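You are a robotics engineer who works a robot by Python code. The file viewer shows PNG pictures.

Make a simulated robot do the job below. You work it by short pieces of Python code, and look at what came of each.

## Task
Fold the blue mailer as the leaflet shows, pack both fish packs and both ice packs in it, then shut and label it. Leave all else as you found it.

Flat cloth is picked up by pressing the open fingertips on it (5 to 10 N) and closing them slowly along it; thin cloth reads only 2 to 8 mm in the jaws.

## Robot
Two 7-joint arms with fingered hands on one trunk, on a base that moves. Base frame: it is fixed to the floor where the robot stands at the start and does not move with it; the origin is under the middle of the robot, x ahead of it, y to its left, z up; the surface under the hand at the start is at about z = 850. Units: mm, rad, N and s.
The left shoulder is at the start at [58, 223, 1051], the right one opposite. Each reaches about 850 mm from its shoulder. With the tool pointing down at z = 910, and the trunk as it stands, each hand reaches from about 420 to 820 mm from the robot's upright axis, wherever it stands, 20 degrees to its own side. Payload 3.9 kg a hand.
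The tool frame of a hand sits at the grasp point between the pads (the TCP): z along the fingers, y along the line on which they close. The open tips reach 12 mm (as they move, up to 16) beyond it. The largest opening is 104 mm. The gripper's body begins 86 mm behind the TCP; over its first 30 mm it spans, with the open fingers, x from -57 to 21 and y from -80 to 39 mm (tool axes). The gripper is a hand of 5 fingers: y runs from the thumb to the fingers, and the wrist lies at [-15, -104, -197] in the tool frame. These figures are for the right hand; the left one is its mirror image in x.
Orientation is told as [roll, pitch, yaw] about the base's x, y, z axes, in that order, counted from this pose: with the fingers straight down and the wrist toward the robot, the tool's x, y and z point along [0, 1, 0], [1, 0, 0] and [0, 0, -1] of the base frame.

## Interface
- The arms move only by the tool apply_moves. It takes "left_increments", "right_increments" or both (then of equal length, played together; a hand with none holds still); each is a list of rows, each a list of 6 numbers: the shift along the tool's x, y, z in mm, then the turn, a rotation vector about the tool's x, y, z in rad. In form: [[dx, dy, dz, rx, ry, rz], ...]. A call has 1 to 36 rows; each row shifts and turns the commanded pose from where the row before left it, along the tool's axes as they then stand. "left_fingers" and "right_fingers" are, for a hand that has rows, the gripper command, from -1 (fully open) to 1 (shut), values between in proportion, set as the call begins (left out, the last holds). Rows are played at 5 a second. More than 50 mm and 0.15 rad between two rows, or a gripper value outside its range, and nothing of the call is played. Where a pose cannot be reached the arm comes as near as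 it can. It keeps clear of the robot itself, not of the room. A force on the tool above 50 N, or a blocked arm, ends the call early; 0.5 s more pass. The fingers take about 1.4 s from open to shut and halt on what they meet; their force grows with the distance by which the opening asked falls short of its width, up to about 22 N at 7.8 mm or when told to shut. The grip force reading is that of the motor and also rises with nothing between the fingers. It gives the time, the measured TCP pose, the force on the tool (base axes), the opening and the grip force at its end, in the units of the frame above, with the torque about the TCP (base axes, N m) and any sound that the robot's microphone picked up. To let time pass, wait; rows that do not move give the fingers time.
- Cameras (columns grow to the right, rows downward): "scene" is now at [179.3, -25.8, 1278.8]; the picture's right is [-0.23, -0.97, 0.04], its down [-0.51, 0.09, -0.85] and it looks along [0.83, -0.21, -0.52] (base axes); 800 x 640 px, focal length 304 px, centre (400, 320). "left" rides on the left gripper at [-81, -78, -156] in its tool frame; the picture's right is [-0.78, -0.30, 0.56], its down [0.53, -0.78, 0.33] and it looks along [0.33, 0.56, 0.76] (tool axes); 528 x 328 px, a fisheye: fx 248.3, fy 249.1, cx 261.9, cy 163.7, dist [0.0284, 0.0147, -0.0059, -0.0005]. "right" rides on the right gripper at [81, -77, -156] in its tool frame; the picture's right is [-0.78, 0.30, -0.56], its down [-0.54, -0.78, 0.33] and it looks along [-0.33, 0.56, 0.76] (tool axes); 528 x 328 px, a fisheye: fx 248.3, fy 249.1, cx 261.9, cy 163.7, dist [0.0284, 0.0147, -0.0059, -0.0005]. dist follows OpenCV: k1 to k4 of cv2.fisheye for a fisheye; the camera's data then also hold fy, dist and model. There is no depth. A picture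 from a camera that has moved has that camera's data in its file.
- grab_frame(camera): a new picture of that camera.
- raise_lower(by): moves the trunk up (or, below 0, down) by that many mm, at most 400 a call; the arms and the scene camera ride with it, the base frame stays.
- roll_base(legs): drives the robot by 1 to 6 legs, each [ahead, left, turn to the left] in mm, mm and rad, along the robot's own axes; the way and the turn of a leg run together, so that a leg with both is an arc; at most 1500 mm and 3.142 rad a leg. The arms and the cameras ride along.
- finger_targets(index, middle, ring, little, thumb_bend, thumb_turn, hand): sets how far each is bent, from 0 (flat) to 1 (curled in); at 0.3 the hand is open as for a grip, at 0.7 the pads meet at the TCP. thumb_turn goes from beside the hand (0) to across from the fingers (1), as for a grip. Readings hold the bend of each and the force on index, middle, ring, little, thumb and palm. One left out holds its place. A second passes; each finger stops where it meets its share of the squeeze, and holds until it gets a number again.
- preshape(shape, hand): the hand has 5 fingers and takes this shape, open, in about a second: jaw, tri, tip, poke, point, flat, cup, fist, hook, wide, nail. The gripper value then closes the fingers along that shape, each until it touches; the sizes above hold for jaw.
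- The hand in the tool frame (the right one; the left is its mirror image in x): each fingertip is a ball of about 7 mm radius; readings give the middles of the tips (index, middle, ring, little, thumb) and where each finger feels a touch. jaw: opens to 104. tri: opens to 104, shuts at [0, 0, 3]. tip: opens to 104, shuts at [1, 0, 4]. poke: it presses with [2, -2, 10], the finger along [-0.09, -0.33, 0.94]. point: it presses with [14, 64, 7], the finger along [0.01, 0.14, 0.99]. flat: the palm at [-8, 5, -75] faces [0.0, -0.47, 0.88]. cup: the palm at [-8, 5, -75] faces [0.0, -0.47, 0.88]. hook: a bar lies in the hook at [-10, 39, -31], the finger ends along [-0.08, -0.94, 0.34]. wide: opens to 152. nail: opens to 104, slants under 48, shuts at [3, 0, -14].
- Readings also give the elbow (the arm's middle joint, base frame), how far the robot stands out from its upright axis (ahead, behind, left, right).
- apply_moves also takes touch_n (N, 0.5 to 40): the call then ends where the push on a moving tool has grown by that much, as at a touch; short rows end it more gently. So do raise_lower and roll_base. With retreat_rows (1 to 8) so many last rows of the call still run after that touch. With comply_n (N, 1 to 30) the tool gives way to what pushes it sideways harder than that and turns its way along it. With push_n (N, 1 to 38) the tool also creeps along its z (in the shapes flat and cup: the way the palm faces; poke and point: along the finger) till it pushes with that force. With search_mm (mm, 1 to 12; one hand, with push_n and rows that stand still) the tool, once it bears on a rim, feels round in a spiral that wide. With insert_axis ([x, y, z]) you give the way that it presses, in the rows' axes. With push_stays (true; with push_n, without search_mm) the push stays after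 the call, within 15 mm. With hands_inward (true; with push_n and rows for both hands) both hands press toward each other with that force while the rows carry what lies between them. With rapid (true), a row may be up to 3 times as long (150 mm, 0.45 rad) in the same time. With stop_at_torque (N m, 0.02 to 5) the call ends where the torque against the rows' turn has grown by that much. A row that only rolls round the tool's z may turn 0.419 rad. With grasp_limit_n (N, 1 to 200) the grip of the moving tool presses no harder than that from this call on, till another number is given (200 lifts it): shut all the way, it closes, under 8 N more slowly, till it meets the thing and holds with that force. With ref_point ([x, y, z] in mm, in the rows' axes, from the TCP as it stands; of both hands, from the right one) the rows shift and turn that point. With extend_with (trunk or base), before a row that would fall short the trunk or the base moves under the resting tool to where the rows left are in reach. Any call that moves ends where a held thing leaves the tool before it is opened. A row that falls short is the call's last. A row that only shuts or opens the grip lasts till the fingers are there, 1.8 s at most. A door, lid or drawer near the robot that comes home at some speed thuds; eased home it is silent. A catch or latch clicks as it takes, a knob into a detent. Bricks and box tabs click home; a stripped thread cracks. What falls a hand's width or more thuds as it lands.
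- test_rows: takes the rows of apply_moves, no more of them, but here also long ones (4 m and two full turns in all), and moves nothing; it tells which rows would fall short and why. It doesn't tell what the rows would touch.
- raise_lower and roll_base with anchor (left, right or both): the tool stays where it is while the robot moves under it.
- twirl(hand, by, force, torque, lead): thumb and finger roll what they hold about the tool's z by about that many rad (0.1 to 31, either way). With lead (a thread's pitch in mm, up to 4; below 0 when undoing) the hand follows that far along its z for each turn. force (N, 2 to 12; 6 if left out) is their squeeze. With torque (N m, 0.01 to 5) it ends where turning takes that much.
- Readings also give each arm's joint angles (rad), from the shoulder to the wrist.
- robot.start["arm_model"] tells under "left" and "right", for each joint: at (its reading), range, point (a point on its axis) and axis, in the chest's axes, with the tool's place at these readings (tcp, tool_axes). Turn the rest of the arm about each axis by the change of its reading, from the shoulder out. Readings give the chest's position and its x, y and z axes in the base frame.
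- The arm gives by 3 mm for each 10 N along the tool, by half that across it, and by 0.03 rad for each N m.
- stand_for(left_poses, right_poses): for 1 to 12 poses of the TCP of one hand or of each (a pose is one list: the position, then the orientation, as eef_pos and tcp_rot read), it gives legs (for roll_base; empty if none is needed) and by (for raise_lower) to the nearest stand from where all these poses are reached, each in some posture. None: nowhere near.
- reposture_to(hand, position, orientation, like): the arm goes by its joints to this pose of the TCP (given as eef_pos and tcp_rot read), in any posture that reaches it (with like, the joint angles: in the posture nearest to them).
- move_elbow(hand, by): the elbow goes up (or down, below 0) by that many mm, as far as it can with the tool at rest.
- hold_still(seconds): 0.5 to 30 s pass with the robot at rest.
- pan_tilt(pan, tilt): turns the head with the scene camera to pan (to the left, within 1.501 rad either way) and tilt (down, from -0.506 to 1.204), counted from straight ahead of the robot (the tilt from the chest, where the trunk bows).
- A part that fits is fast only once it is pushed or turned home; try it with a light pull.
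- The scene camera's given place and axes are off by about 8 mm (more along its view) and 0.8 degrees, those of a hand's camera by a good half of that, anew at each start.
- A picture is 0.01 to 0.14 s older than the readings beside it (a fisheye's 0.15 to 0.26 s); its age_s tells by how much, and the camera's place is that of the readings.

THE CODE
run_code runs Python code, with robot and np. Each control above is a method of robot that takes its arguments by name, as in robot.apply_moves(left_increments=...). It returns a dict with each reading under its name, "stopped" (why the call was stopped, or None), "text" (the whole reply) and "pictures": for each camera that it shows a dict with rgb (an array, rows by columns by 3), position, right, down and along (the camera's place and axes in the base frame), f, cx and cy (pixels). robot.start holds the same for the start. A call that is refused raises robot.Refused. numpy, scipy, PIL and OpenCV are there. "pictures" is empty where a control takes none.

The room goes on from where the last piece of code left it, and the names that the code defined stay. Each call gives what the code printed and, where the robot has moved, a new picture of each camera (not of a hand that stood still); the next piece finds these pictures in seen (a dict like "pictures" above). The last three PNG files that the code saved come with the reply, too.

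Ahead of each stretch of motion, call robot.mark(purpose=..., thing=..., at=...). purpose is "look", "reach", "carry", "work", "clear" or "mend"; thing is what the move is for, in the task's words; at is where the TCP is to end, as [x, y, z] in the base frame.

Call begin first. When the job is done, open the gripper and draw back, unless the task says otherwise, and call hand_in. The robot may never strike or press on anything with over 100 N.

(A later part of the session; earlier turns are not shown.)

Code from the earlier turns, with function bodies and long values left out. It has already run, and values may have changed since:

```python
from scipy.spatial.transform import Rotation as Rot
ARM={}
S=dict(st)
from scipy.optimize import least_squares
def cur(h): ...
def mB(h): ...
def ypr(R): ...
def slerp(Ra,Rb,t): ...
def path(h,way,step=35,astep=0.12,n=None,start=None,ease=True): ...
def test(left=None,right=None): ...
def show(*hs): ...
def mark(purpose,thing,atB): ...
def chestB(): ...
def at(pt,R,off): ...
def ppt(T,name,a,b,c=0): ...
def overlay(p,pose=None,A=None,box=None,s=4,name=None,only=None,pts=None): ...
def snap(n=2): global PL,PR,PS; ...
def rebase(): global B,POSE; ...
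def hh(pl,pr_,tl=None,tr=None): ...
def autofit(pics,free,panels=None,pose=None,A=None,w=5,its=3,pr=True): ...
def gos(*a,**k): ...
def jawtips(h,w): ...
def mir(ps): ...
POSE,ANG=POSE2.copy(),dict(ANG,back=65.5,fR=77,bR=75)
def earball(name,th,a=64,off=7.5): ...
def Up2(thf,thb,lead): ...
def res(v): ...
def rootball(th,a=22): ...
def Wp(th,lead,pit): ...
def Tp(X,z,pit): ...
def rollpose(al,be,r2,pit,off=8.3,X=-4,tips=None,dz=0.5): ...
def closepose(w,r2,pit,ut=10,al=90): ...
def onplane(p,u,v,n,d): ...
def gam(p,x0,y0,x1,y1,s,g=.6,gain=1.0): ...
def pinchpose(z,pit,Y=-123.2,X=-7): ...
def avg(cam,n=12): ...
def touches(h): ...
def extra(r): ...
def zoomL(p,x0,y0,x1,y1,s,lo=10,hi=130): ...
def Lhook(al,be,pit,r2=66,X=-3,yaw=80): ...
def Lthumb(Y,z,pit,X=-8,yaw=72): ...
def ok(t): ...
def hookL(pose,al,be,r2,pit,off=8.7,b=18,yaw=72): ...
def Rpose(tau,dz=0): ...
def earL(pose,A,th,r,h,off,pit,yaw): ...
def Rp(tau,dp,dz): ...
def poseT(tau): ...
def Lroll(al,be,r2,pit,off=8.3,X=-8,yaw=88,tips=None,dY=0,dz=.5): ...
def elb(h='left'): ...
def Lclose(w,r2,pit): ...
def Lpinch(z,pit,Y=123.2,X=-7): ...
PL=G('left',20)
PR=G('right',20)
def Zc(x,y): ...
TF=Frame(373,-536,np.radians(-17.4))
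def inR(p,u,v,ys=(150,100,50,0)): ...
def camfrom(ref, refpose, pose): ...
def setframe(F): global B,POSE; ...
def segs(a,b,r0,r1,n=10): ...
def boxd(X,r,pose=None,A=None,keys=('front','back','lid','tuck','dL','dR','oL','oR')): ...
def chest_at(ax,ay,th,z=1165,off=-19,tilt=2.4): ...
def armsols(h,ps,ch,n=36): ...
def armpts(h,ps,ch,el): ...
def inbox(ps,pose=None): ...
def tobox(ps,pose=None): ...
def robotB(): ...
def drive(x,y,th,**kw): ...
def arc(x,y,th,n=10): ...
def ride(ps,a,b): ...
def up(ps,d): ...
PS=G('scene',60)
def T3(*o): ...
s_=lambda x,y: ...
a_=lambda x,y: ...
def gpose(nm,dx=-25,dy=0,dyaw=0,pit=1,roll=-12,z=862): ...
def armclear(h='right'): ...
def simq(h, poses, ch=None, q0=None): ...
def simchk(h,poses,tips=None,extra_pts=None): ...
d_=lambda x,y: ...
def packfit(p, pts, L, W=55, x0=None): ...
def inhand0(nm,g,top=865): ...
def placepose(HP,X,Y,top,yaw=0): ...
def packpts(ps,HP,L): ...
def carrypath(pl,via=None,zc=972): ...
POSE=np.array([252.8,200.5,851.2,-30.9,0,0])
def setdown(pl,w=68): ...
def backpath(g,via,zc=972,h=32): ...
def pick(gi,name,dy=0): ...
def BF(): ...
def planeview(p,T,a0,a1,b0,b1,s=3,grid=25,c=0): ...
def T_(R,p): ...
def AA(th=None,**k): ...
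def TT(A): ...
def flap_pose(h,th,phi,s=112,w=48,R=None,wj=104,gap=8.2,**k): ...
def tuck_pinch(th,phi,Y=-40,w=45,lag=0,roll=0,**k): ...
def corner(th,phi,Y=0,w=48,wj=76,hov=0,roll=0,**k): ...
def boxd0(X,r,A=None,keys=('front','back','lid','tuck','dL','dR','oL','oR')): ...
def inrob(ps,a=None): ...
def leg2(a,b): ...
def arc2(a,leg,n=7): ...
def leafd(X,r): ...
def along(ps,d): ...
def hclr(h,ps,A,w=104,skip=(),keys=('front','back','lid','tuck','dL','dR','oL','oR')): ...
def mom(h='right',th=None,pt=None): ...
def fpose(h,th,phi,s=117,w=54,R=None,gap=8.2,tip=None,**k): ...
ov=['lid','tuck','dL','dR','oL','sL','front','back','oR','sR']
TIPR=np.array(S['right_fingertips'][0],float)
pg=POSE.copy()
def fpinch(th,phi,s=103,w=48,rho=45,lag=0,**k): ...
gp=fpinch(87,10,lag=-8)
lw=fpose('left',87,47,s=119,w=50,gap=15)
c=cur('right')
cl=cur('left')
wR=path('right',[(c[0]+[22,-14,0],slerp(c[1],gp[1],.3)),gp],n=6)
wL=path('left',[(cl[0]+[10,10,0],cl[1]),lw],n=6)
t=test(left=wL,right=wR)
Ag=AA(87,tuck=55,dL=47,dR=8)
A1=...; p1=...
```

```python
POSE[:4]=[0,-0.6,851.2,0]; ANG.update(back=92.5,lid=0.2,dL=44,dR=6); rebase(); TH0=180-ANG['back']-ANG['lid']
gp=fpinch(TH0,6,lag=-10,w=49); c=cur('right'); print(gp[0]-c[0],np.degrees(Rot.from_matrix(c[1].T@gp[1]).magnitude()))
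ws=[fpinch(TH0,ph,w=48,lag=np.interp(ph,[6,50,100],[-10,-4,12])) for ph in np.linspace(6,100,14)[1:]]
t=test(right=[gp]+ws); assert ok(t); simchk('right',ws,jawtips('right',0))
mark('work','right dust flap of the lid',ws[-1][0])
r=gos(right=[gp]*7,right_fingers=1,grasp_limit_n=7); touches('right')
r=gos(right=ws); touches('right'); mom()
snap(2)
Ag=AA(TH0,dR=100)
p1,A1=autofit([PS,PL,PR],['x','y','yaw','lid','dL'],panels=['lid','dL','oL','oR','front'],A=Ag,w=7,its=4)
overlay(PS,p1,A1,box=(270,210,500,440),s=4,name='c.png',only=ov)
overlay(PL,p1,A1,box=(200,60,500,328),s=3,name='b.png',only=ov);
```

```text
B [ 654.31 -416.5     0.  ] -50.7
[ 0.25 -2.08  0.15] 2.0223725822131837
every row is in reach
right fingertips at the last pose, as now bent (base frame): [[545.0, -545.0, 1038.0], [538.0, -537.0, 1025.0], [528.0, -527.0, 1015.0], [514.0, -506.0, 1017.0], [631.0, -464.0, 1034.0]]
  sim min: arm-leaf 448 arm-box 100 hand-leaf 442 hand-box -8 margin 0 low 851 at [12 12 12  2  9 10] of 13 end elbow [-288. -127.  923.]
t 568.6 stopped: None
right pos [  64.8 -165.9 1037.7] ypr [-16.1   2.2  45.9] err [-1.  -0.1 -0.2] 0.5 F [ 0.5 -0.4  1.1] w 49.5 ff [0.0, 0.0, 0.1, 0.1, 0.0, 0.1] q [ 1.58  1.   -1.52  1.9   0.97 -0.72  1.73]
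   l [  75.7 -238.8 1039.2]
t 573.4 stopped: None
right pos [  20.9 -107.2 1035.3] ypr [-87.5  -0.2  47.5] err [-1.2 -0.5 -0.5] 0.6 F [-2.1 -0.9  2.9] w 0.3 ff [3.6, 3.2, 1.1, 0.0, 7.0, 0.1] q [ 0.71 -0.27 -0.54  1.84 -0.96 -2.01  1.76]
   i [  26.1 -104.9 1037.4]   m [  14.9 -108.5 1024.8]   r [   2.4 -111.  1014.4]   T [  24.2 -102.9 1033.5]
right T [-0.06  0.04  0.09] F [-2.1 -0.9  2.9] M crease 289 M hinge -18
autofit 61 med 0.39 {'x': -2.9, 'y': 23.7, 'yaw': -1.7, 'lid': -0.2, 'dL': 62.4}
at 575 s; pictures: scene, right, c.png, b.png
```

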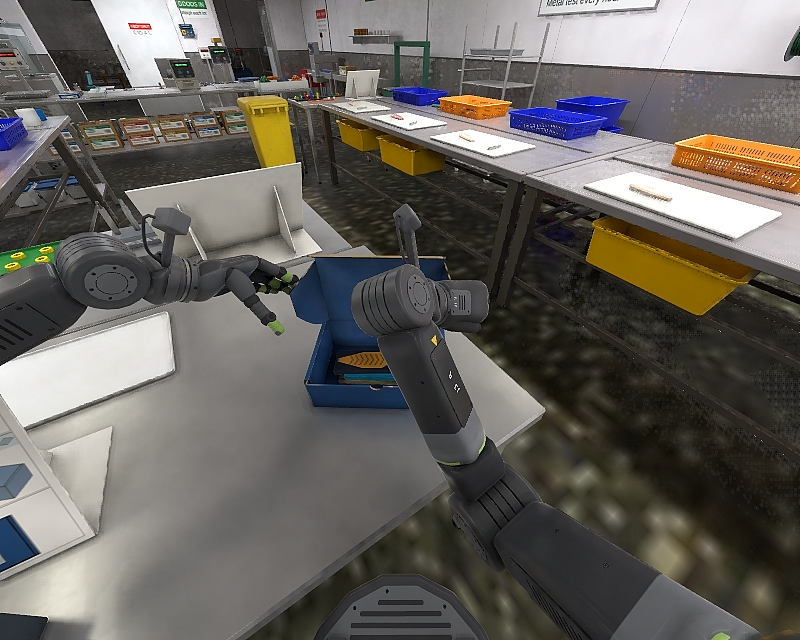

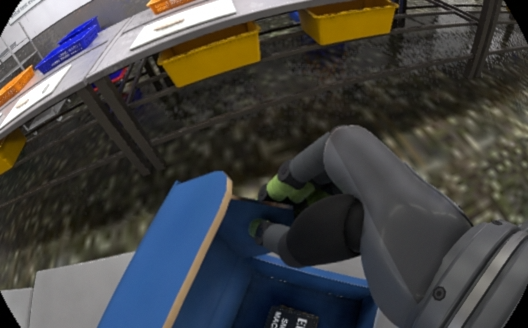

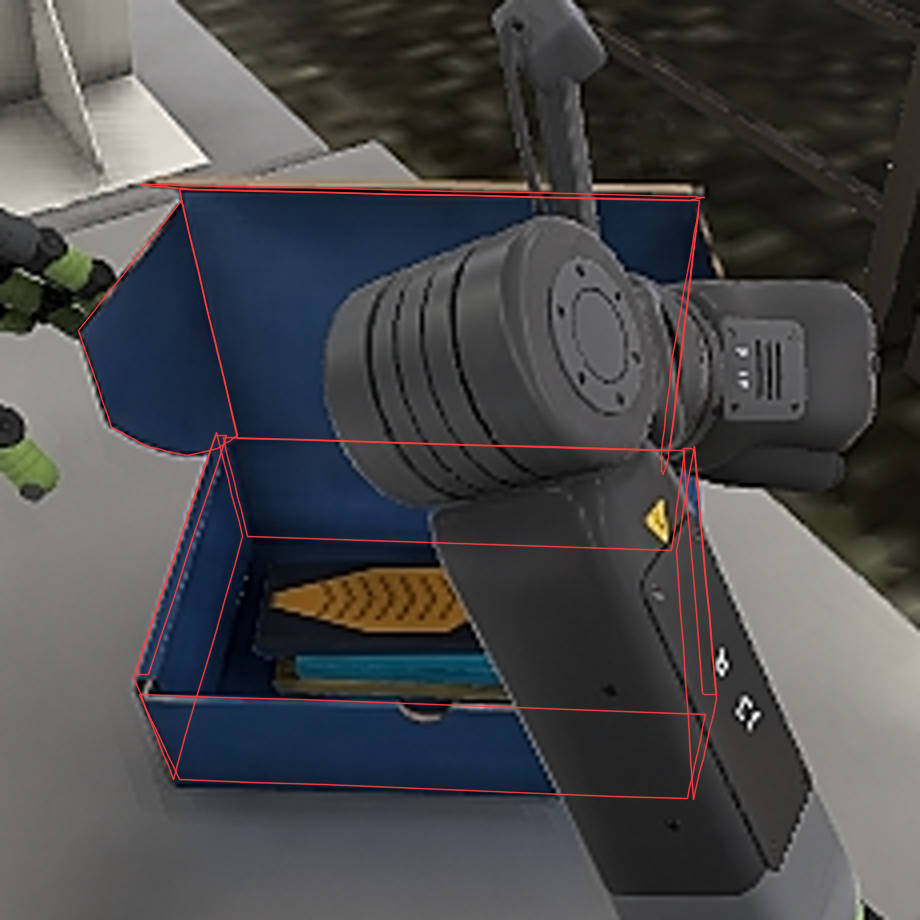

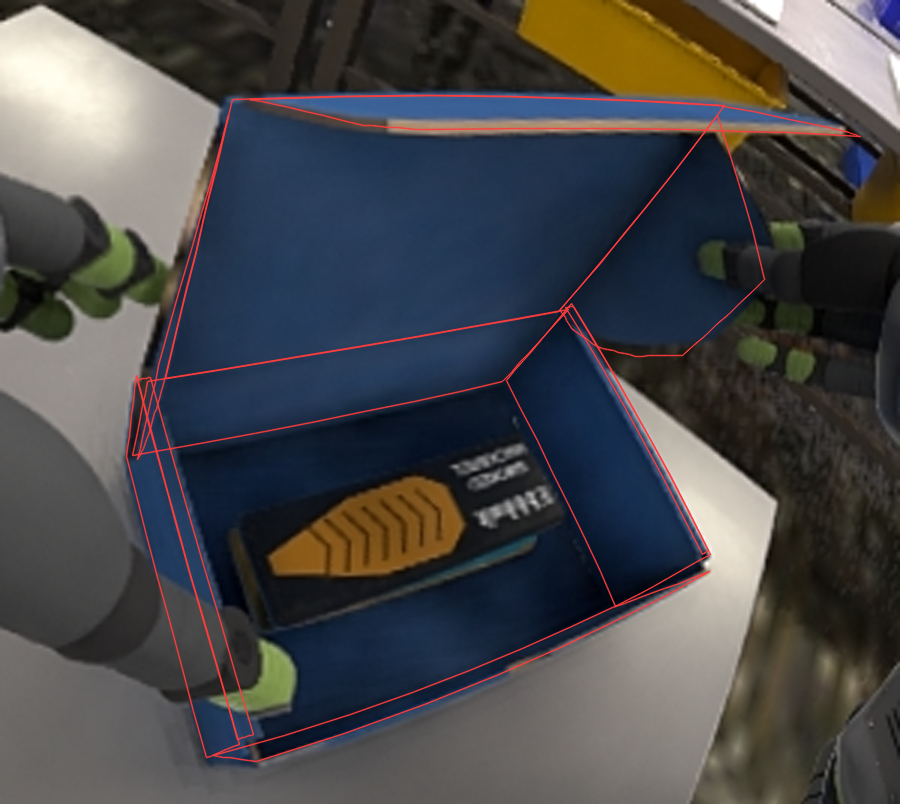

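```python
POSE[:4]=[-2.9,23.3,851.2,-1.7]; ANG.update(back=92.5,lid=0,dL=62,dR=78); rebase(); TH0=180-ANG['back']-ANG['lid']
armclear('right'); print('elbow TF',TF.l(np.array(S['right_elbow'])).round())
m=mB('right'); sol=least_squares(lambda v: fpinch(TH0,v[0],s=v[1],w=v[2])[0]-m[0],[78,103,48]); print('right',sol.x); phR,sR,wR_=sol.x
sol=least_squares(lambda v: fpose('left',TH0,v[0],s=v[1],w=v[2],R=mir(mB('left'))[1],gap=7)[0]-mB('left')[0],[62,117,45]); print('left',sol.x); phL,sL,wL_=sol.x
for th in (87,75,65,55,48):
    ps=fpinch(th,94,s=sR,w=wR_,lag=6); so=armsols('right',ps,chestB(),72); b=max(so,key=lambda s:s[0]); A=AA(th,dR=94,dL=94)
    print(th,ps[0].round(),'wrist',(ps[0]+ps[1]@ARM['right']['wt']).round(),'best',round(b[0],2),b[2].round(),'elbow z range',[int(f([s[2][2] for s in so])) for f in (min,max)],'tuck',hclr('right',ps,A,0,keys=('lid','tuck')),'walls',hclr('right',ps,A,0,keys=('oR','front')),hh(fpose('left',th,94,s=sL,w=wL_),ps,None,jawtips('right',0)))
```

```text
B [ 670.51 -399.5     0.  ] -52.400000000000006
elbow [-267. -177.  922.] arm leaf 451 box 97 | hand leaf 445 box -6
elbow TF [-77. 227. 922.]
right [ 71.56 102.09  44.51]
left [ 55.37 118.97  36.49]
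87 [  25. -112. 1035.] wrist [-136.  -13. 1155.] best 0.34 [-193. -252. 1332.] elbow z range [927, 1384] tuck (31, np.str_('index3')) walls (70, np.str_('little3')) (123, 'thumb3', 'wrist')
75 [   5. -112. 1022.] wrist [-177.  -13. 1106.] best 0.28 [-189. -229. 1318.] elbow z range [890, 1368] tuck (31, np.str_('index3')) walls (50, np.str_('little3')) (110, 'thumb3', 'wrist')
65 [ -10. -112. 1008.] wrist [-203.  -13. 1060.] best 0.21 [-347. -199.  868.] elbow z range [866, 1331] tuck (31, np.str_('index3')) walls (31, np.str_('little3')) (103, 'thumb3', 'wrist')
55 [ -21. -112.  992.] wrist [-221.  -13. 1009.] best 0.3 [-361. -233.  855.] elbow z range [850, 1284] tuck (31, np.str_('index3')) walls (12, np.str_('little3')) (100, 'thumb3', 'wrist')
48 [ -28. -112.  979.] wrist [-228.  -13.  972.] best 0.36 [-376. -247.  849.] elbow z range [844, 1245] tuck (31, np.str_('index3')) walls (-4, np.str_('little2')) (101, 'thumb3', 'wrist')
at 575 s; pictures: none, as the robot has not moved
```

```python
c=cur('right'); e=fpose('right',TH0,38,s=119,w=50,gap=13,tip=TIPR); print(c[0],e[0])
mid=(np.array([20,-128,1040.]),slerp(c[1],e[1],.45))
wR=[c,c,(c[0]+[0,-1,0],c[1])]+path('right',[mid,e],n=13)
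t=test(right=wR); assert ok(t)
ww=np.clip(np.arange(1,len(wR)+1)*15,0,104)
print([hclr('right',p_,AA(TH0,dR=40),w_,keys=('lid','tuck','oR','front'))[0] for p_,w_ in zip(wR,ww)])
for p_,w_ in zip(wR,ww):
    T=TT(AA(TH0,dR=40))['dR']; q=(jawtips('right',w_)@p_[1].T+p_[0]-T[:3,3])@T[:3,:3]; print(q[0].round(),q[4].round(),end=' | ')
print(); print([hh(mB('left'),p_,None,jawtips('right',w_))[0] for p_,w_ in zip(wR,ww)])
```

```text
[  28.88 -129.24 1035.8 ] [  -8.29 -168.28 1048.91]
every row is in reach
right fingertips at the last pose, as now bent (base frame): [[538.0, -495.0, 1051.0], [530.0, -505.0, 1039.0], [521.0, -516.0, 1030.0], [502.0, -523.0, 1029.0], [526.0, -488.0, 1047.0]]
[32, 33, 33, 35, 38, 42, 44, 47, 44, 44, 44, 43, 43, 42, 42, 43]
[ 44. 106.   9.] [ 26. 103.  33.] | [ 50. 106.   4.] [ 21. 103.  38.] | [ 56. 106.  -2.] [ 16. 103.  43.] | [ 59. 107.  -7.] [ 12. 103.  51.] | [ 60. 108. -14.] [ 12. 104.  62.] | [ 60. 109. -22.] [ 14. 105.  73.] | [ 57. 109. -29.] [ 19. 107.  84.] | [ 50. 110. -29.] [ 27. 108.  88.] | [ 44. 111. -28.] [ 36. 109.  91.] | [ 44. 112. -28.] [ 50. 110.  91.] | [ 45. 113. -28.] [ 65. 112.  89.] | [ 45. 114. -26.] [ 80. 114.  87.] | [ 45. 116. -24.] [ 95. 116.  85.] | [ 46. 117. -21.] [109. 118.  81.] | [ 48. 118. -17.] [123. 120.  76.] | [ 49. 119. -14.] [129. 121.  74.] | 
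[157, 157, 158, 167, 188, 204, 203, 209, 215, 224, 235, 246, 258, 271, 285, 287]
at 577 s; pictures: scene
```

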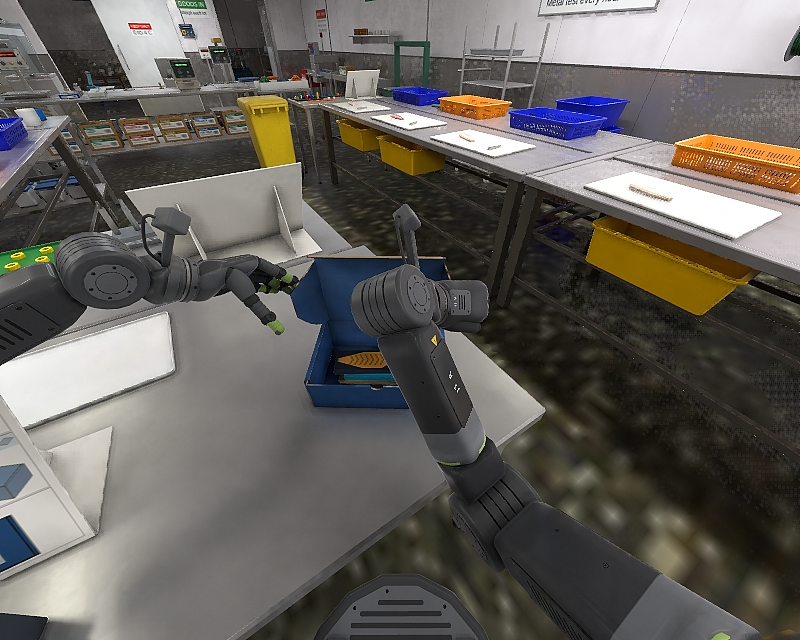

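```python
e=fpose('right',TH0,40,s=119,w=45,gap=12,tip=TIPR)
mid=(np.array([22,-124,1040.]),slerp(c[1],e[1],.45))
wR=[c,c,c]+path('right',[mid,e],n=13)
t=test(right=wR); assert ok(t)
mark('reach','right dust flap of the lid',e[0])
r=gos(right=wR,right_fingers=-1,grasp_limit_n=200); touches('right'); touches('left'); armclear('right')
snap(2)
Ag=AA(TH0,dR=42,dL=62)
p1,A1=autofit([PS,PL,PR],['x','y','yaw','lid','back','dL','dR'],panels=['lid','dR','dL','oL','oR','front'],A=Ag,w=7,its=4)
overlay(PS,p1,A1,box=(270,210,500,440),s=4,name='c.png',only=ov)
overlay(PL,p1,A1,box=(200,60,500,328),s=3,name='b.png',only=ov)
overlay(PR,p1,A1,box=(0,60,350,328),s=3,name='a.png',only=ov);
```

```text
every row is in reach
right fingertips at the last pose, as now bent (base frame): [[542.0, -492.0, 1051.0], [535.0, -502.0, 1039.0], [526.0, -513.0, 1030.0], [506.0, -520.0, 1029.0], [531.0, -485.0, 1047.0]]
t 584.5 stopped: None
right pos [  -7.6 -165.1 1049.4] ypr [ 0.8 -0.3 42.9] err [-0.2 -2.1  0.5] 0.8 F [-0.7 -0.6  0.3] w 101.2 ff [0.0, 0.0, 0.0, 0.1, 0.1, 0.1] q [ 0.73  0.44 -0.16  2.05  0.93 -1.61  0.95]
   i [  -9.8 -159.7 1051.1]   m [  -6.5 -172.  1039.5]   r [  -4.5 -185.3 1030. ]   T [ -11.9 -161.9 1047.3]
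   i [  38.4  133.8 1047.2]
elbow [-261. -411.  942.] arm leaf 688 box 198 | hand leaf 603 box 29
autofit 146 med 0.26 {'x': -3.0, 'y': -0.5, 'yaw': 0.9, 'lid': 1.6, 'back': 91.0, 'dL': 59.2, 'dR': 41.8}
at 584 s; pictures: scene, right, left, c.png, b.png, a.png
```

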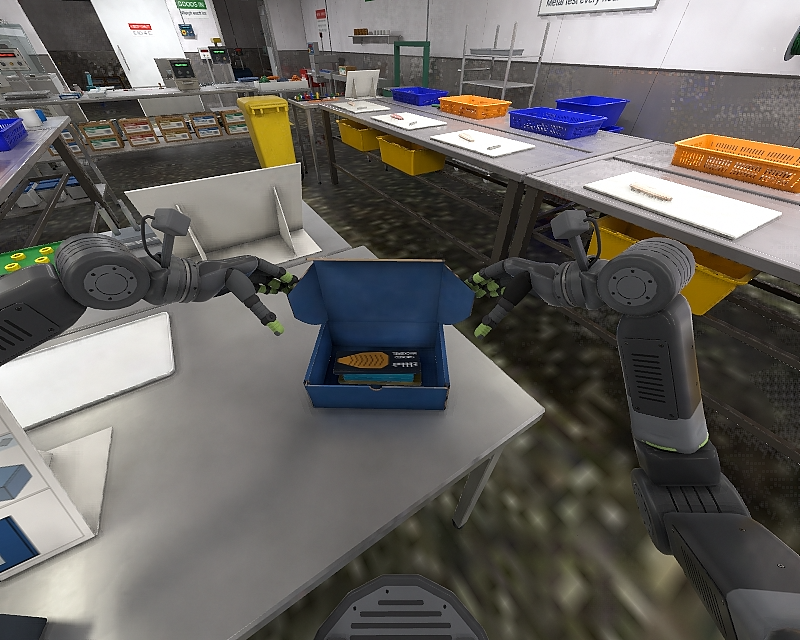

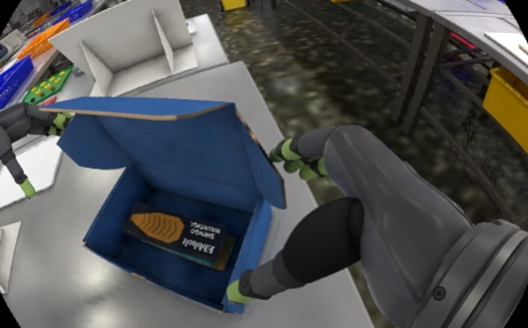

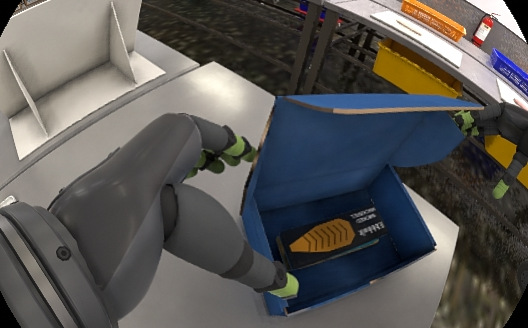

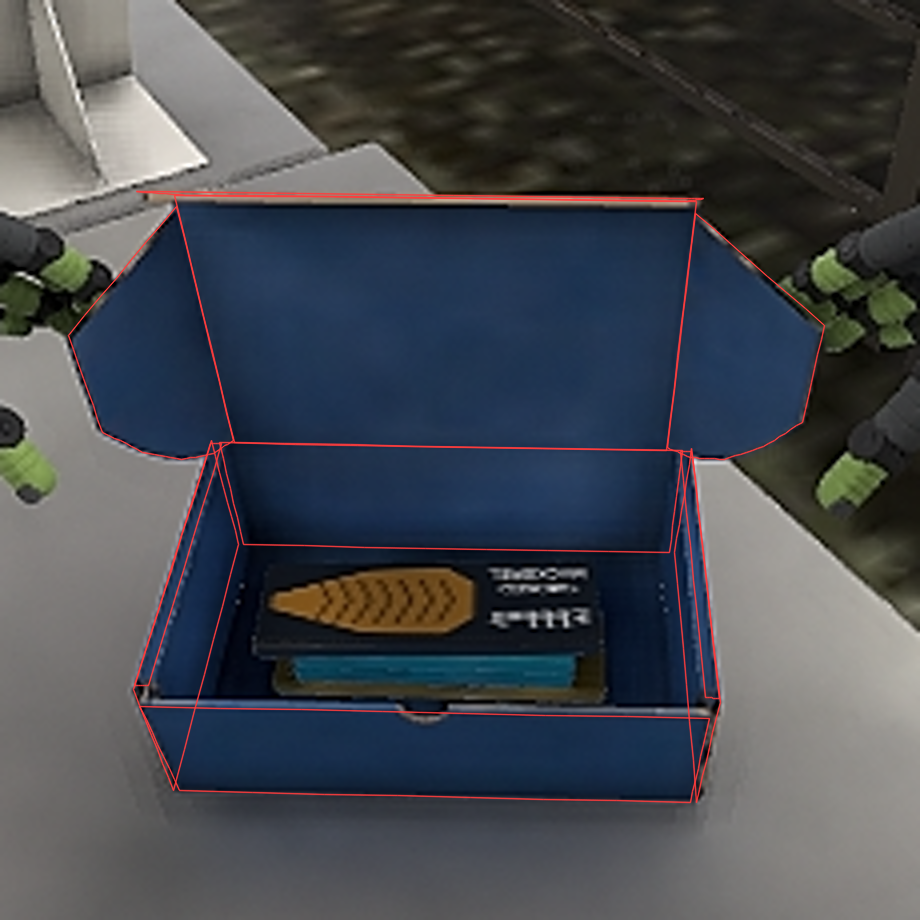

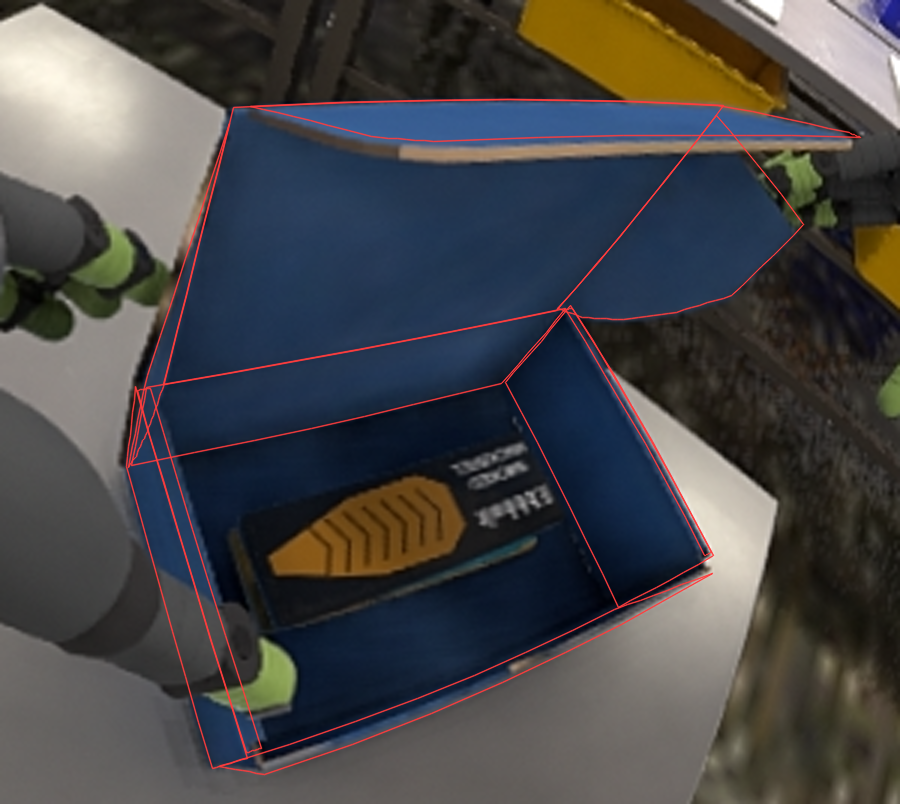

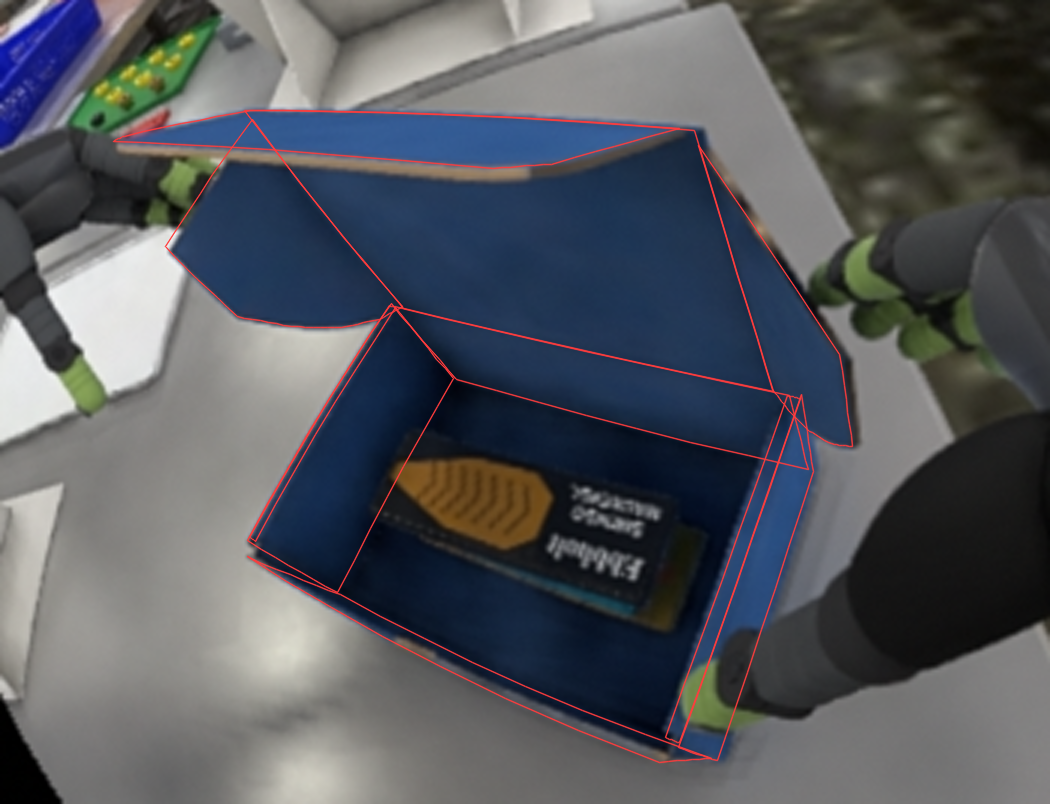

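```python
POSE[:4]=[-2.7,-0.7,851.2,0.8]; ANG.update(back=91,lid=1.6,dL=59,dR=42,tuck=57); rebase(); TH0=180-ANG['back']-ANG['lid']
TIPR=np.array(S['right_fingertips'][0],float); TIPL=np.array(S['left_fingertips'][0],float)
sol=least_squares(lambda v: fpose('left',TH0,v[0],s=v[1],w=v[2],R=mir(mB('left'))[1],gap=7.5)[0]-mB('left')[0],[62,117,45]); print('left',sol.x); phL,sL,wL_=sol.x
sol=least_squares(lambda v: fpose('right',TH0,v[0],s=v[1],w=v[2],R=mB('right')[1],gap=7.5,tip=TIPR)[0]-mB('right')[0],[42,117,45]); print('right',sol.x); phR,sR,wR_=sol.x
us=np.linspace(0,1,9)[1:]
wR=[fpose('right',TH0,phR+(95-phR)*u,s=sR,w=wR_+(41-wR_)*u,gap=7.5,tip=TIPR) for u in us]
wL=[fpose('left',TH0,max(phL,phR+(95-phR)*u),s=sL,w=wL_,gap=7.5) for u in us]
t=test(left=wL,right=wR); assert ok(t)
mark('work','dust flaps of the lid',wR[-1][0])
r=gos(left=wL,right=wR); touches('left'); touches('right')
snap(2)
Ag=AA(TH0,dR=94,dL=94)
p1,A1=autofit([PS,PL,PR],['x','y','yaw','lid','back'],panels=['lid','oL','oR','front'],A=Ag,w=7,its=4)
overlay(PS,p1,A1,box=(270,210,500,440),s=4,name='c.png',only=ov)
overlay(PL,p1,A1,box=(200,60,500,328),s=3,name='b.png',only=ov)
overlay(PR,p1,A1,box=(0,60,350,328),s=3,name='a.png',only=ov);
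```

```text
B [ 668.3  -397.79    0.  ] -51.6
left [ 59.29 117.15  36.65]
right [ 36.16 118.56  47.46]
every row is in reach
left fingertips at the last pose, as now bent (base frame): [[785.0, -352.0, 1048.0], [799.0, -350.0, 1036.0], [810.0, -341.0, 1027.0], [828.0, -324.0, 1031.0], [720.0, -262.0, 1045.0]]
right fingertips at the last pose, as now bent (base frame): [[593.0, -497.0, 1050.0], [585.0, -505.0, 1038.0], [573.0, -514.0, 1030.0], [553.0, -528.0, 1033.0], [515.0, -408.0, 1047.0]]
t 586.6 stopped: None
left pos [ -15.2  128.6 1046.4] ypr [  0.7  -0.3 -43.1] err [ 0.4  2.4 -0.5] 0.7 F [ 0.3  2.7 -0.3] w 101.5 ff [3.6, 0.0, 0.0, 0.0, 0.1, 0.0] q [ 1.42  1.17 -1.25  1.99  1.5  -0.78  1.07]
right pos [ -26.4 -126.9 1049.5] ypr [ 0.3 -0.3 42.9] err [ 0.4 -1.3  1.3] 0.5 F [ 0.8 -2.3  1.3] w 100.6 ff [2.8, 0.1, 0.1, 0.1, 0.0, 0.0] q [ 0.74  0.38 -0.24  2.13  0.86 -1.64  1.04]
   i [  41.1  116.4 1044.9]
   i [  34.6 -113.5 1048.9]
autofit 100 med 0.27 {'x': 3.1, 'y': -0.1, 'yaw': 0.4, 'lid': 5.7, 'back': 90.0}
at 587 s; pictures: scene, right, left, c.png, b.png, a.png
```

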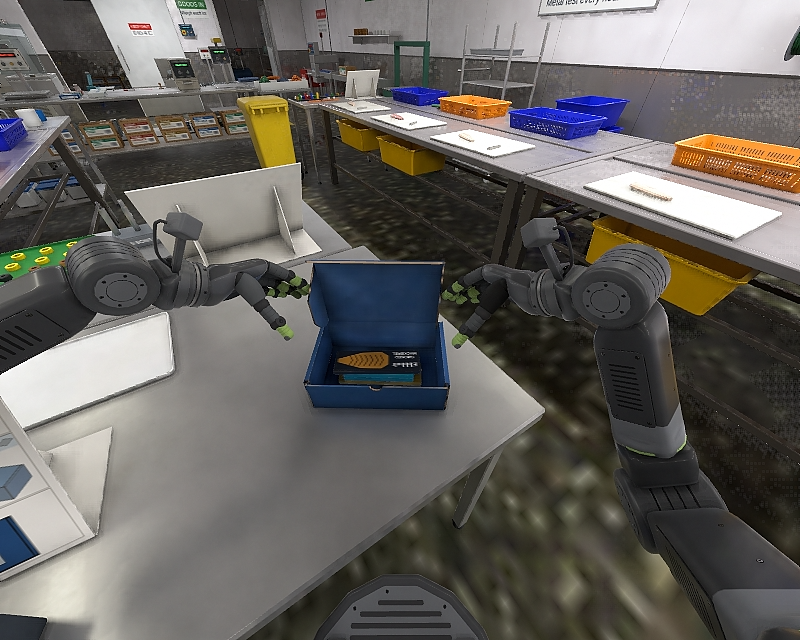

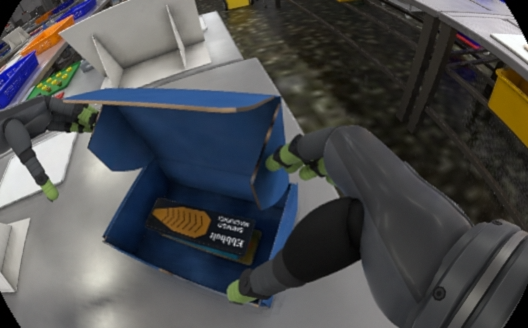

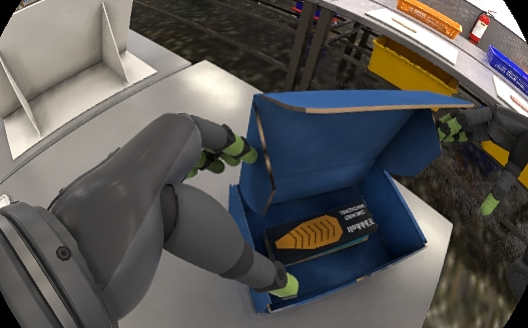

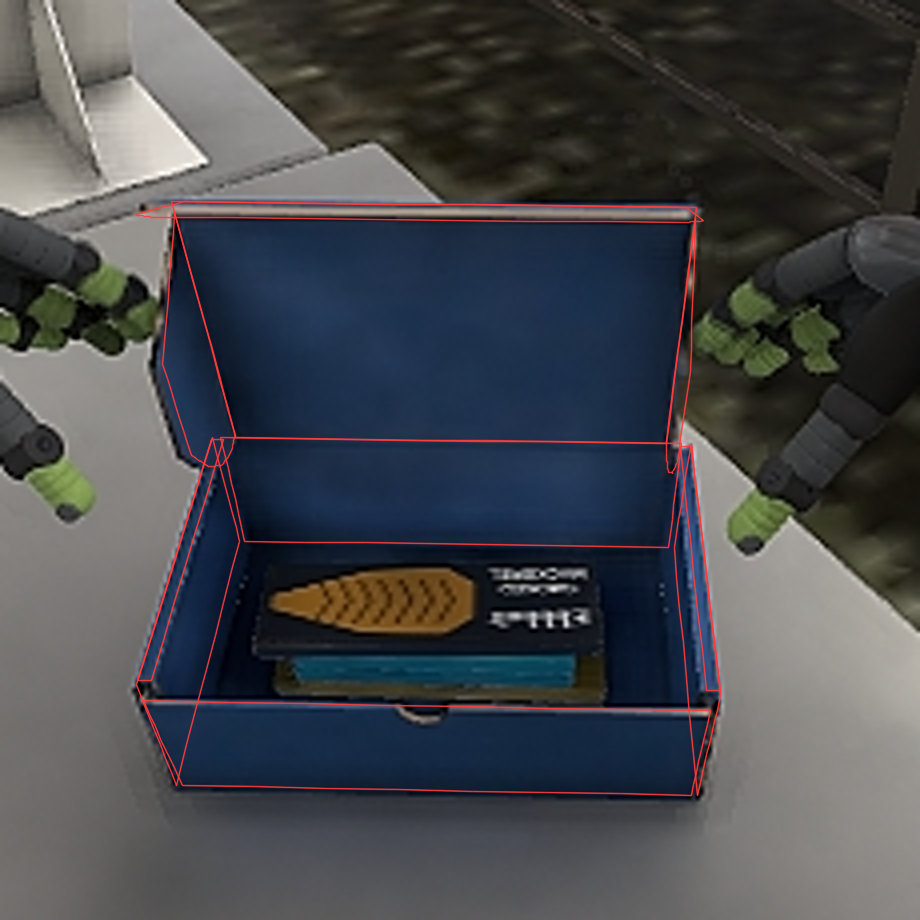

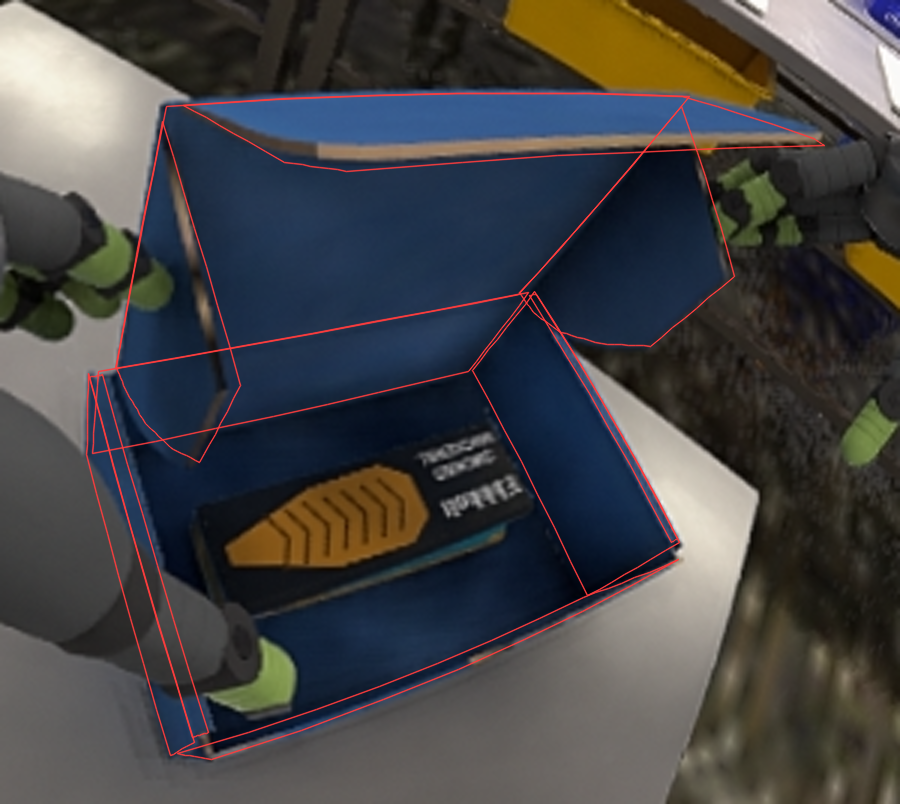

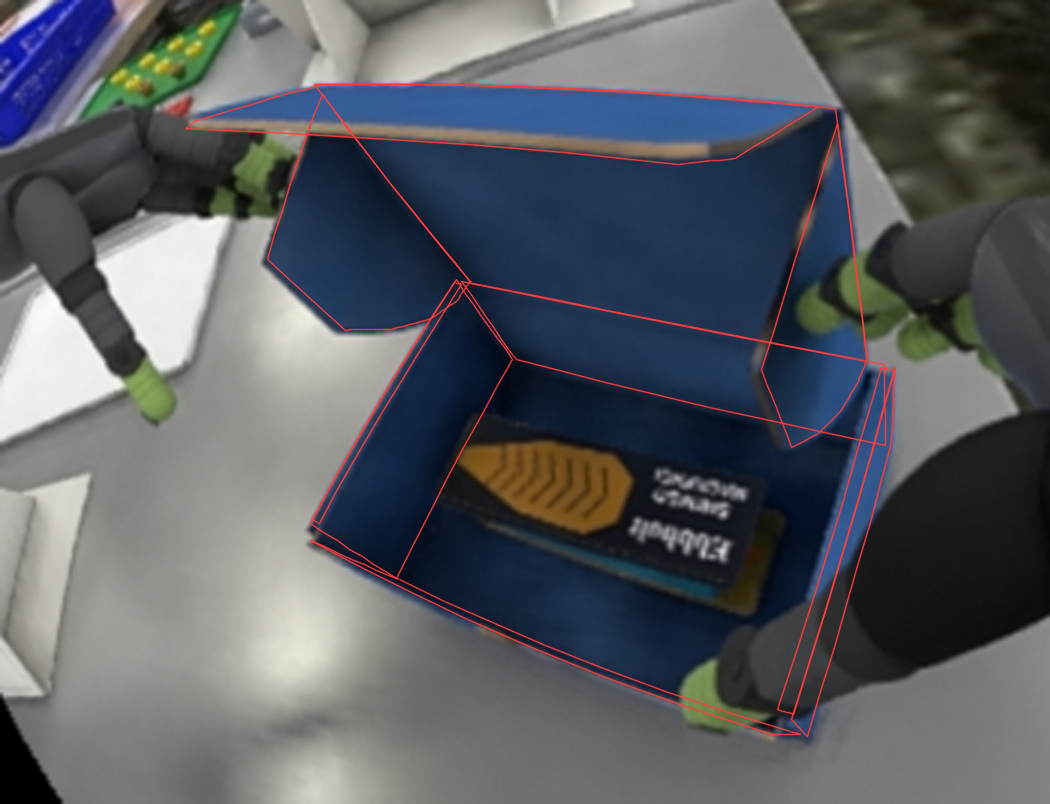

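```python
HG=np.array([80.5,0,933.])
def swing(ps,tip,deg,dy=0,turn=0):
    p=ps[0]+ps[1]@tip; Q=Rot.from_euler('y',-np.radians(deg)).as_matrix(); q=HG+Q@(p-HG)+[0,dy,0]
    return at(q,Rot.from_euler('y',-np.radians(deg*turn)).as_matrix()@ps[1],tip)
L0,R0_=cur('left'),cur('right')
ds=[1.5,5,9,13,17,21,24]
wL=[swing(L0,TIPL,d,dy=-min(2.5,1.2*(i+1))) for i,d in enumerate(ds)]; wR=[swing(R0_,TIPR,d) for d in ds]
t=test(left=wL+[swing(L0,TIPL,50,-2.5)],right=wR+[swing(R0_,TIPR,50)]); assert ok(t)
mark('work','lid of the mailer',swing(R0_,TIPR,48)[0])
r=gos(left=wL,right=wR); touches('left'); touches('right')
snap(2)
Ag=AA(62,dR=95,dL=94,back=90); Ag['lid']=28
p1,A1=autofit([PS,PL,PR],['x','y','yaw','lid'],panels=['lid','oL','oR','front'],A=Ag,w=7,its=4)
overlay(PS,p1,A1,box=(270,210,500,440),s=4,name='c.png',only=ov)
overlay(PL,p1,A1,box=(170,50,500,328),s=3,name='b.png',only=ov)
overlay(PR,p1,A1,box=(0,50,350,328),s=3,name='a.png',only=ov);
```

```text
every row is in reach
left fingertips at the last pose, as now bent (base frame): [[738.0, -296.0, 972.0], [752.0, -295.0, 961.0], [763.0, -286.0, 952.0], [781.0, -269.0, 956.0], [673.0, -206.0, 970.0]]
right fingertips at the last pose, as now bent (base frame): [[542.0, -432.0, 970.0], [539.0, -449.0, 959.0], [528.0, -458.0, 951.0], [507.0, -472.0, 954.0], [469.0, -353.0, 968.0]]
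t 589.9 stopped: None
left pos [ -59.3  124.2 1019.4] ypr [  0.5  -0.2 -43.2] err [-0.5  0.6  0.5] 0.6 F [-1.3  0.9  0.6] w 103.0 ff [0.1, 1.4, 0.0, 0.0, 0.0, 0.1] q [ 1.34  1.27 -1.27  2.15  1.38 -0.7   1.17]
right pos [ -69.3 -128.3 1019.4] ypr [ 0.7 -0.2 42.7] err [ 0.8 -2.8  1.1] 0.7 F [-0.3 -0.1  0. ] w 101.4 ff [0.0, 0.0, 0.0, 0.1, 0.1, 0.0] q [ 0.57  0.42 -0.22  2.29  0.84 -1.61  1.07]
   m [   5.7  126.2 1010.2]
   i [  -8.3 -114.5 1018.9]
autofit 75 med 0.32 {'x': -0.7, 'y': 0.2, 'yaw': 0.1, 'lid': 26.6}
at 590 s; pictures: scene, right, left, c.png, b.png, a.png
```

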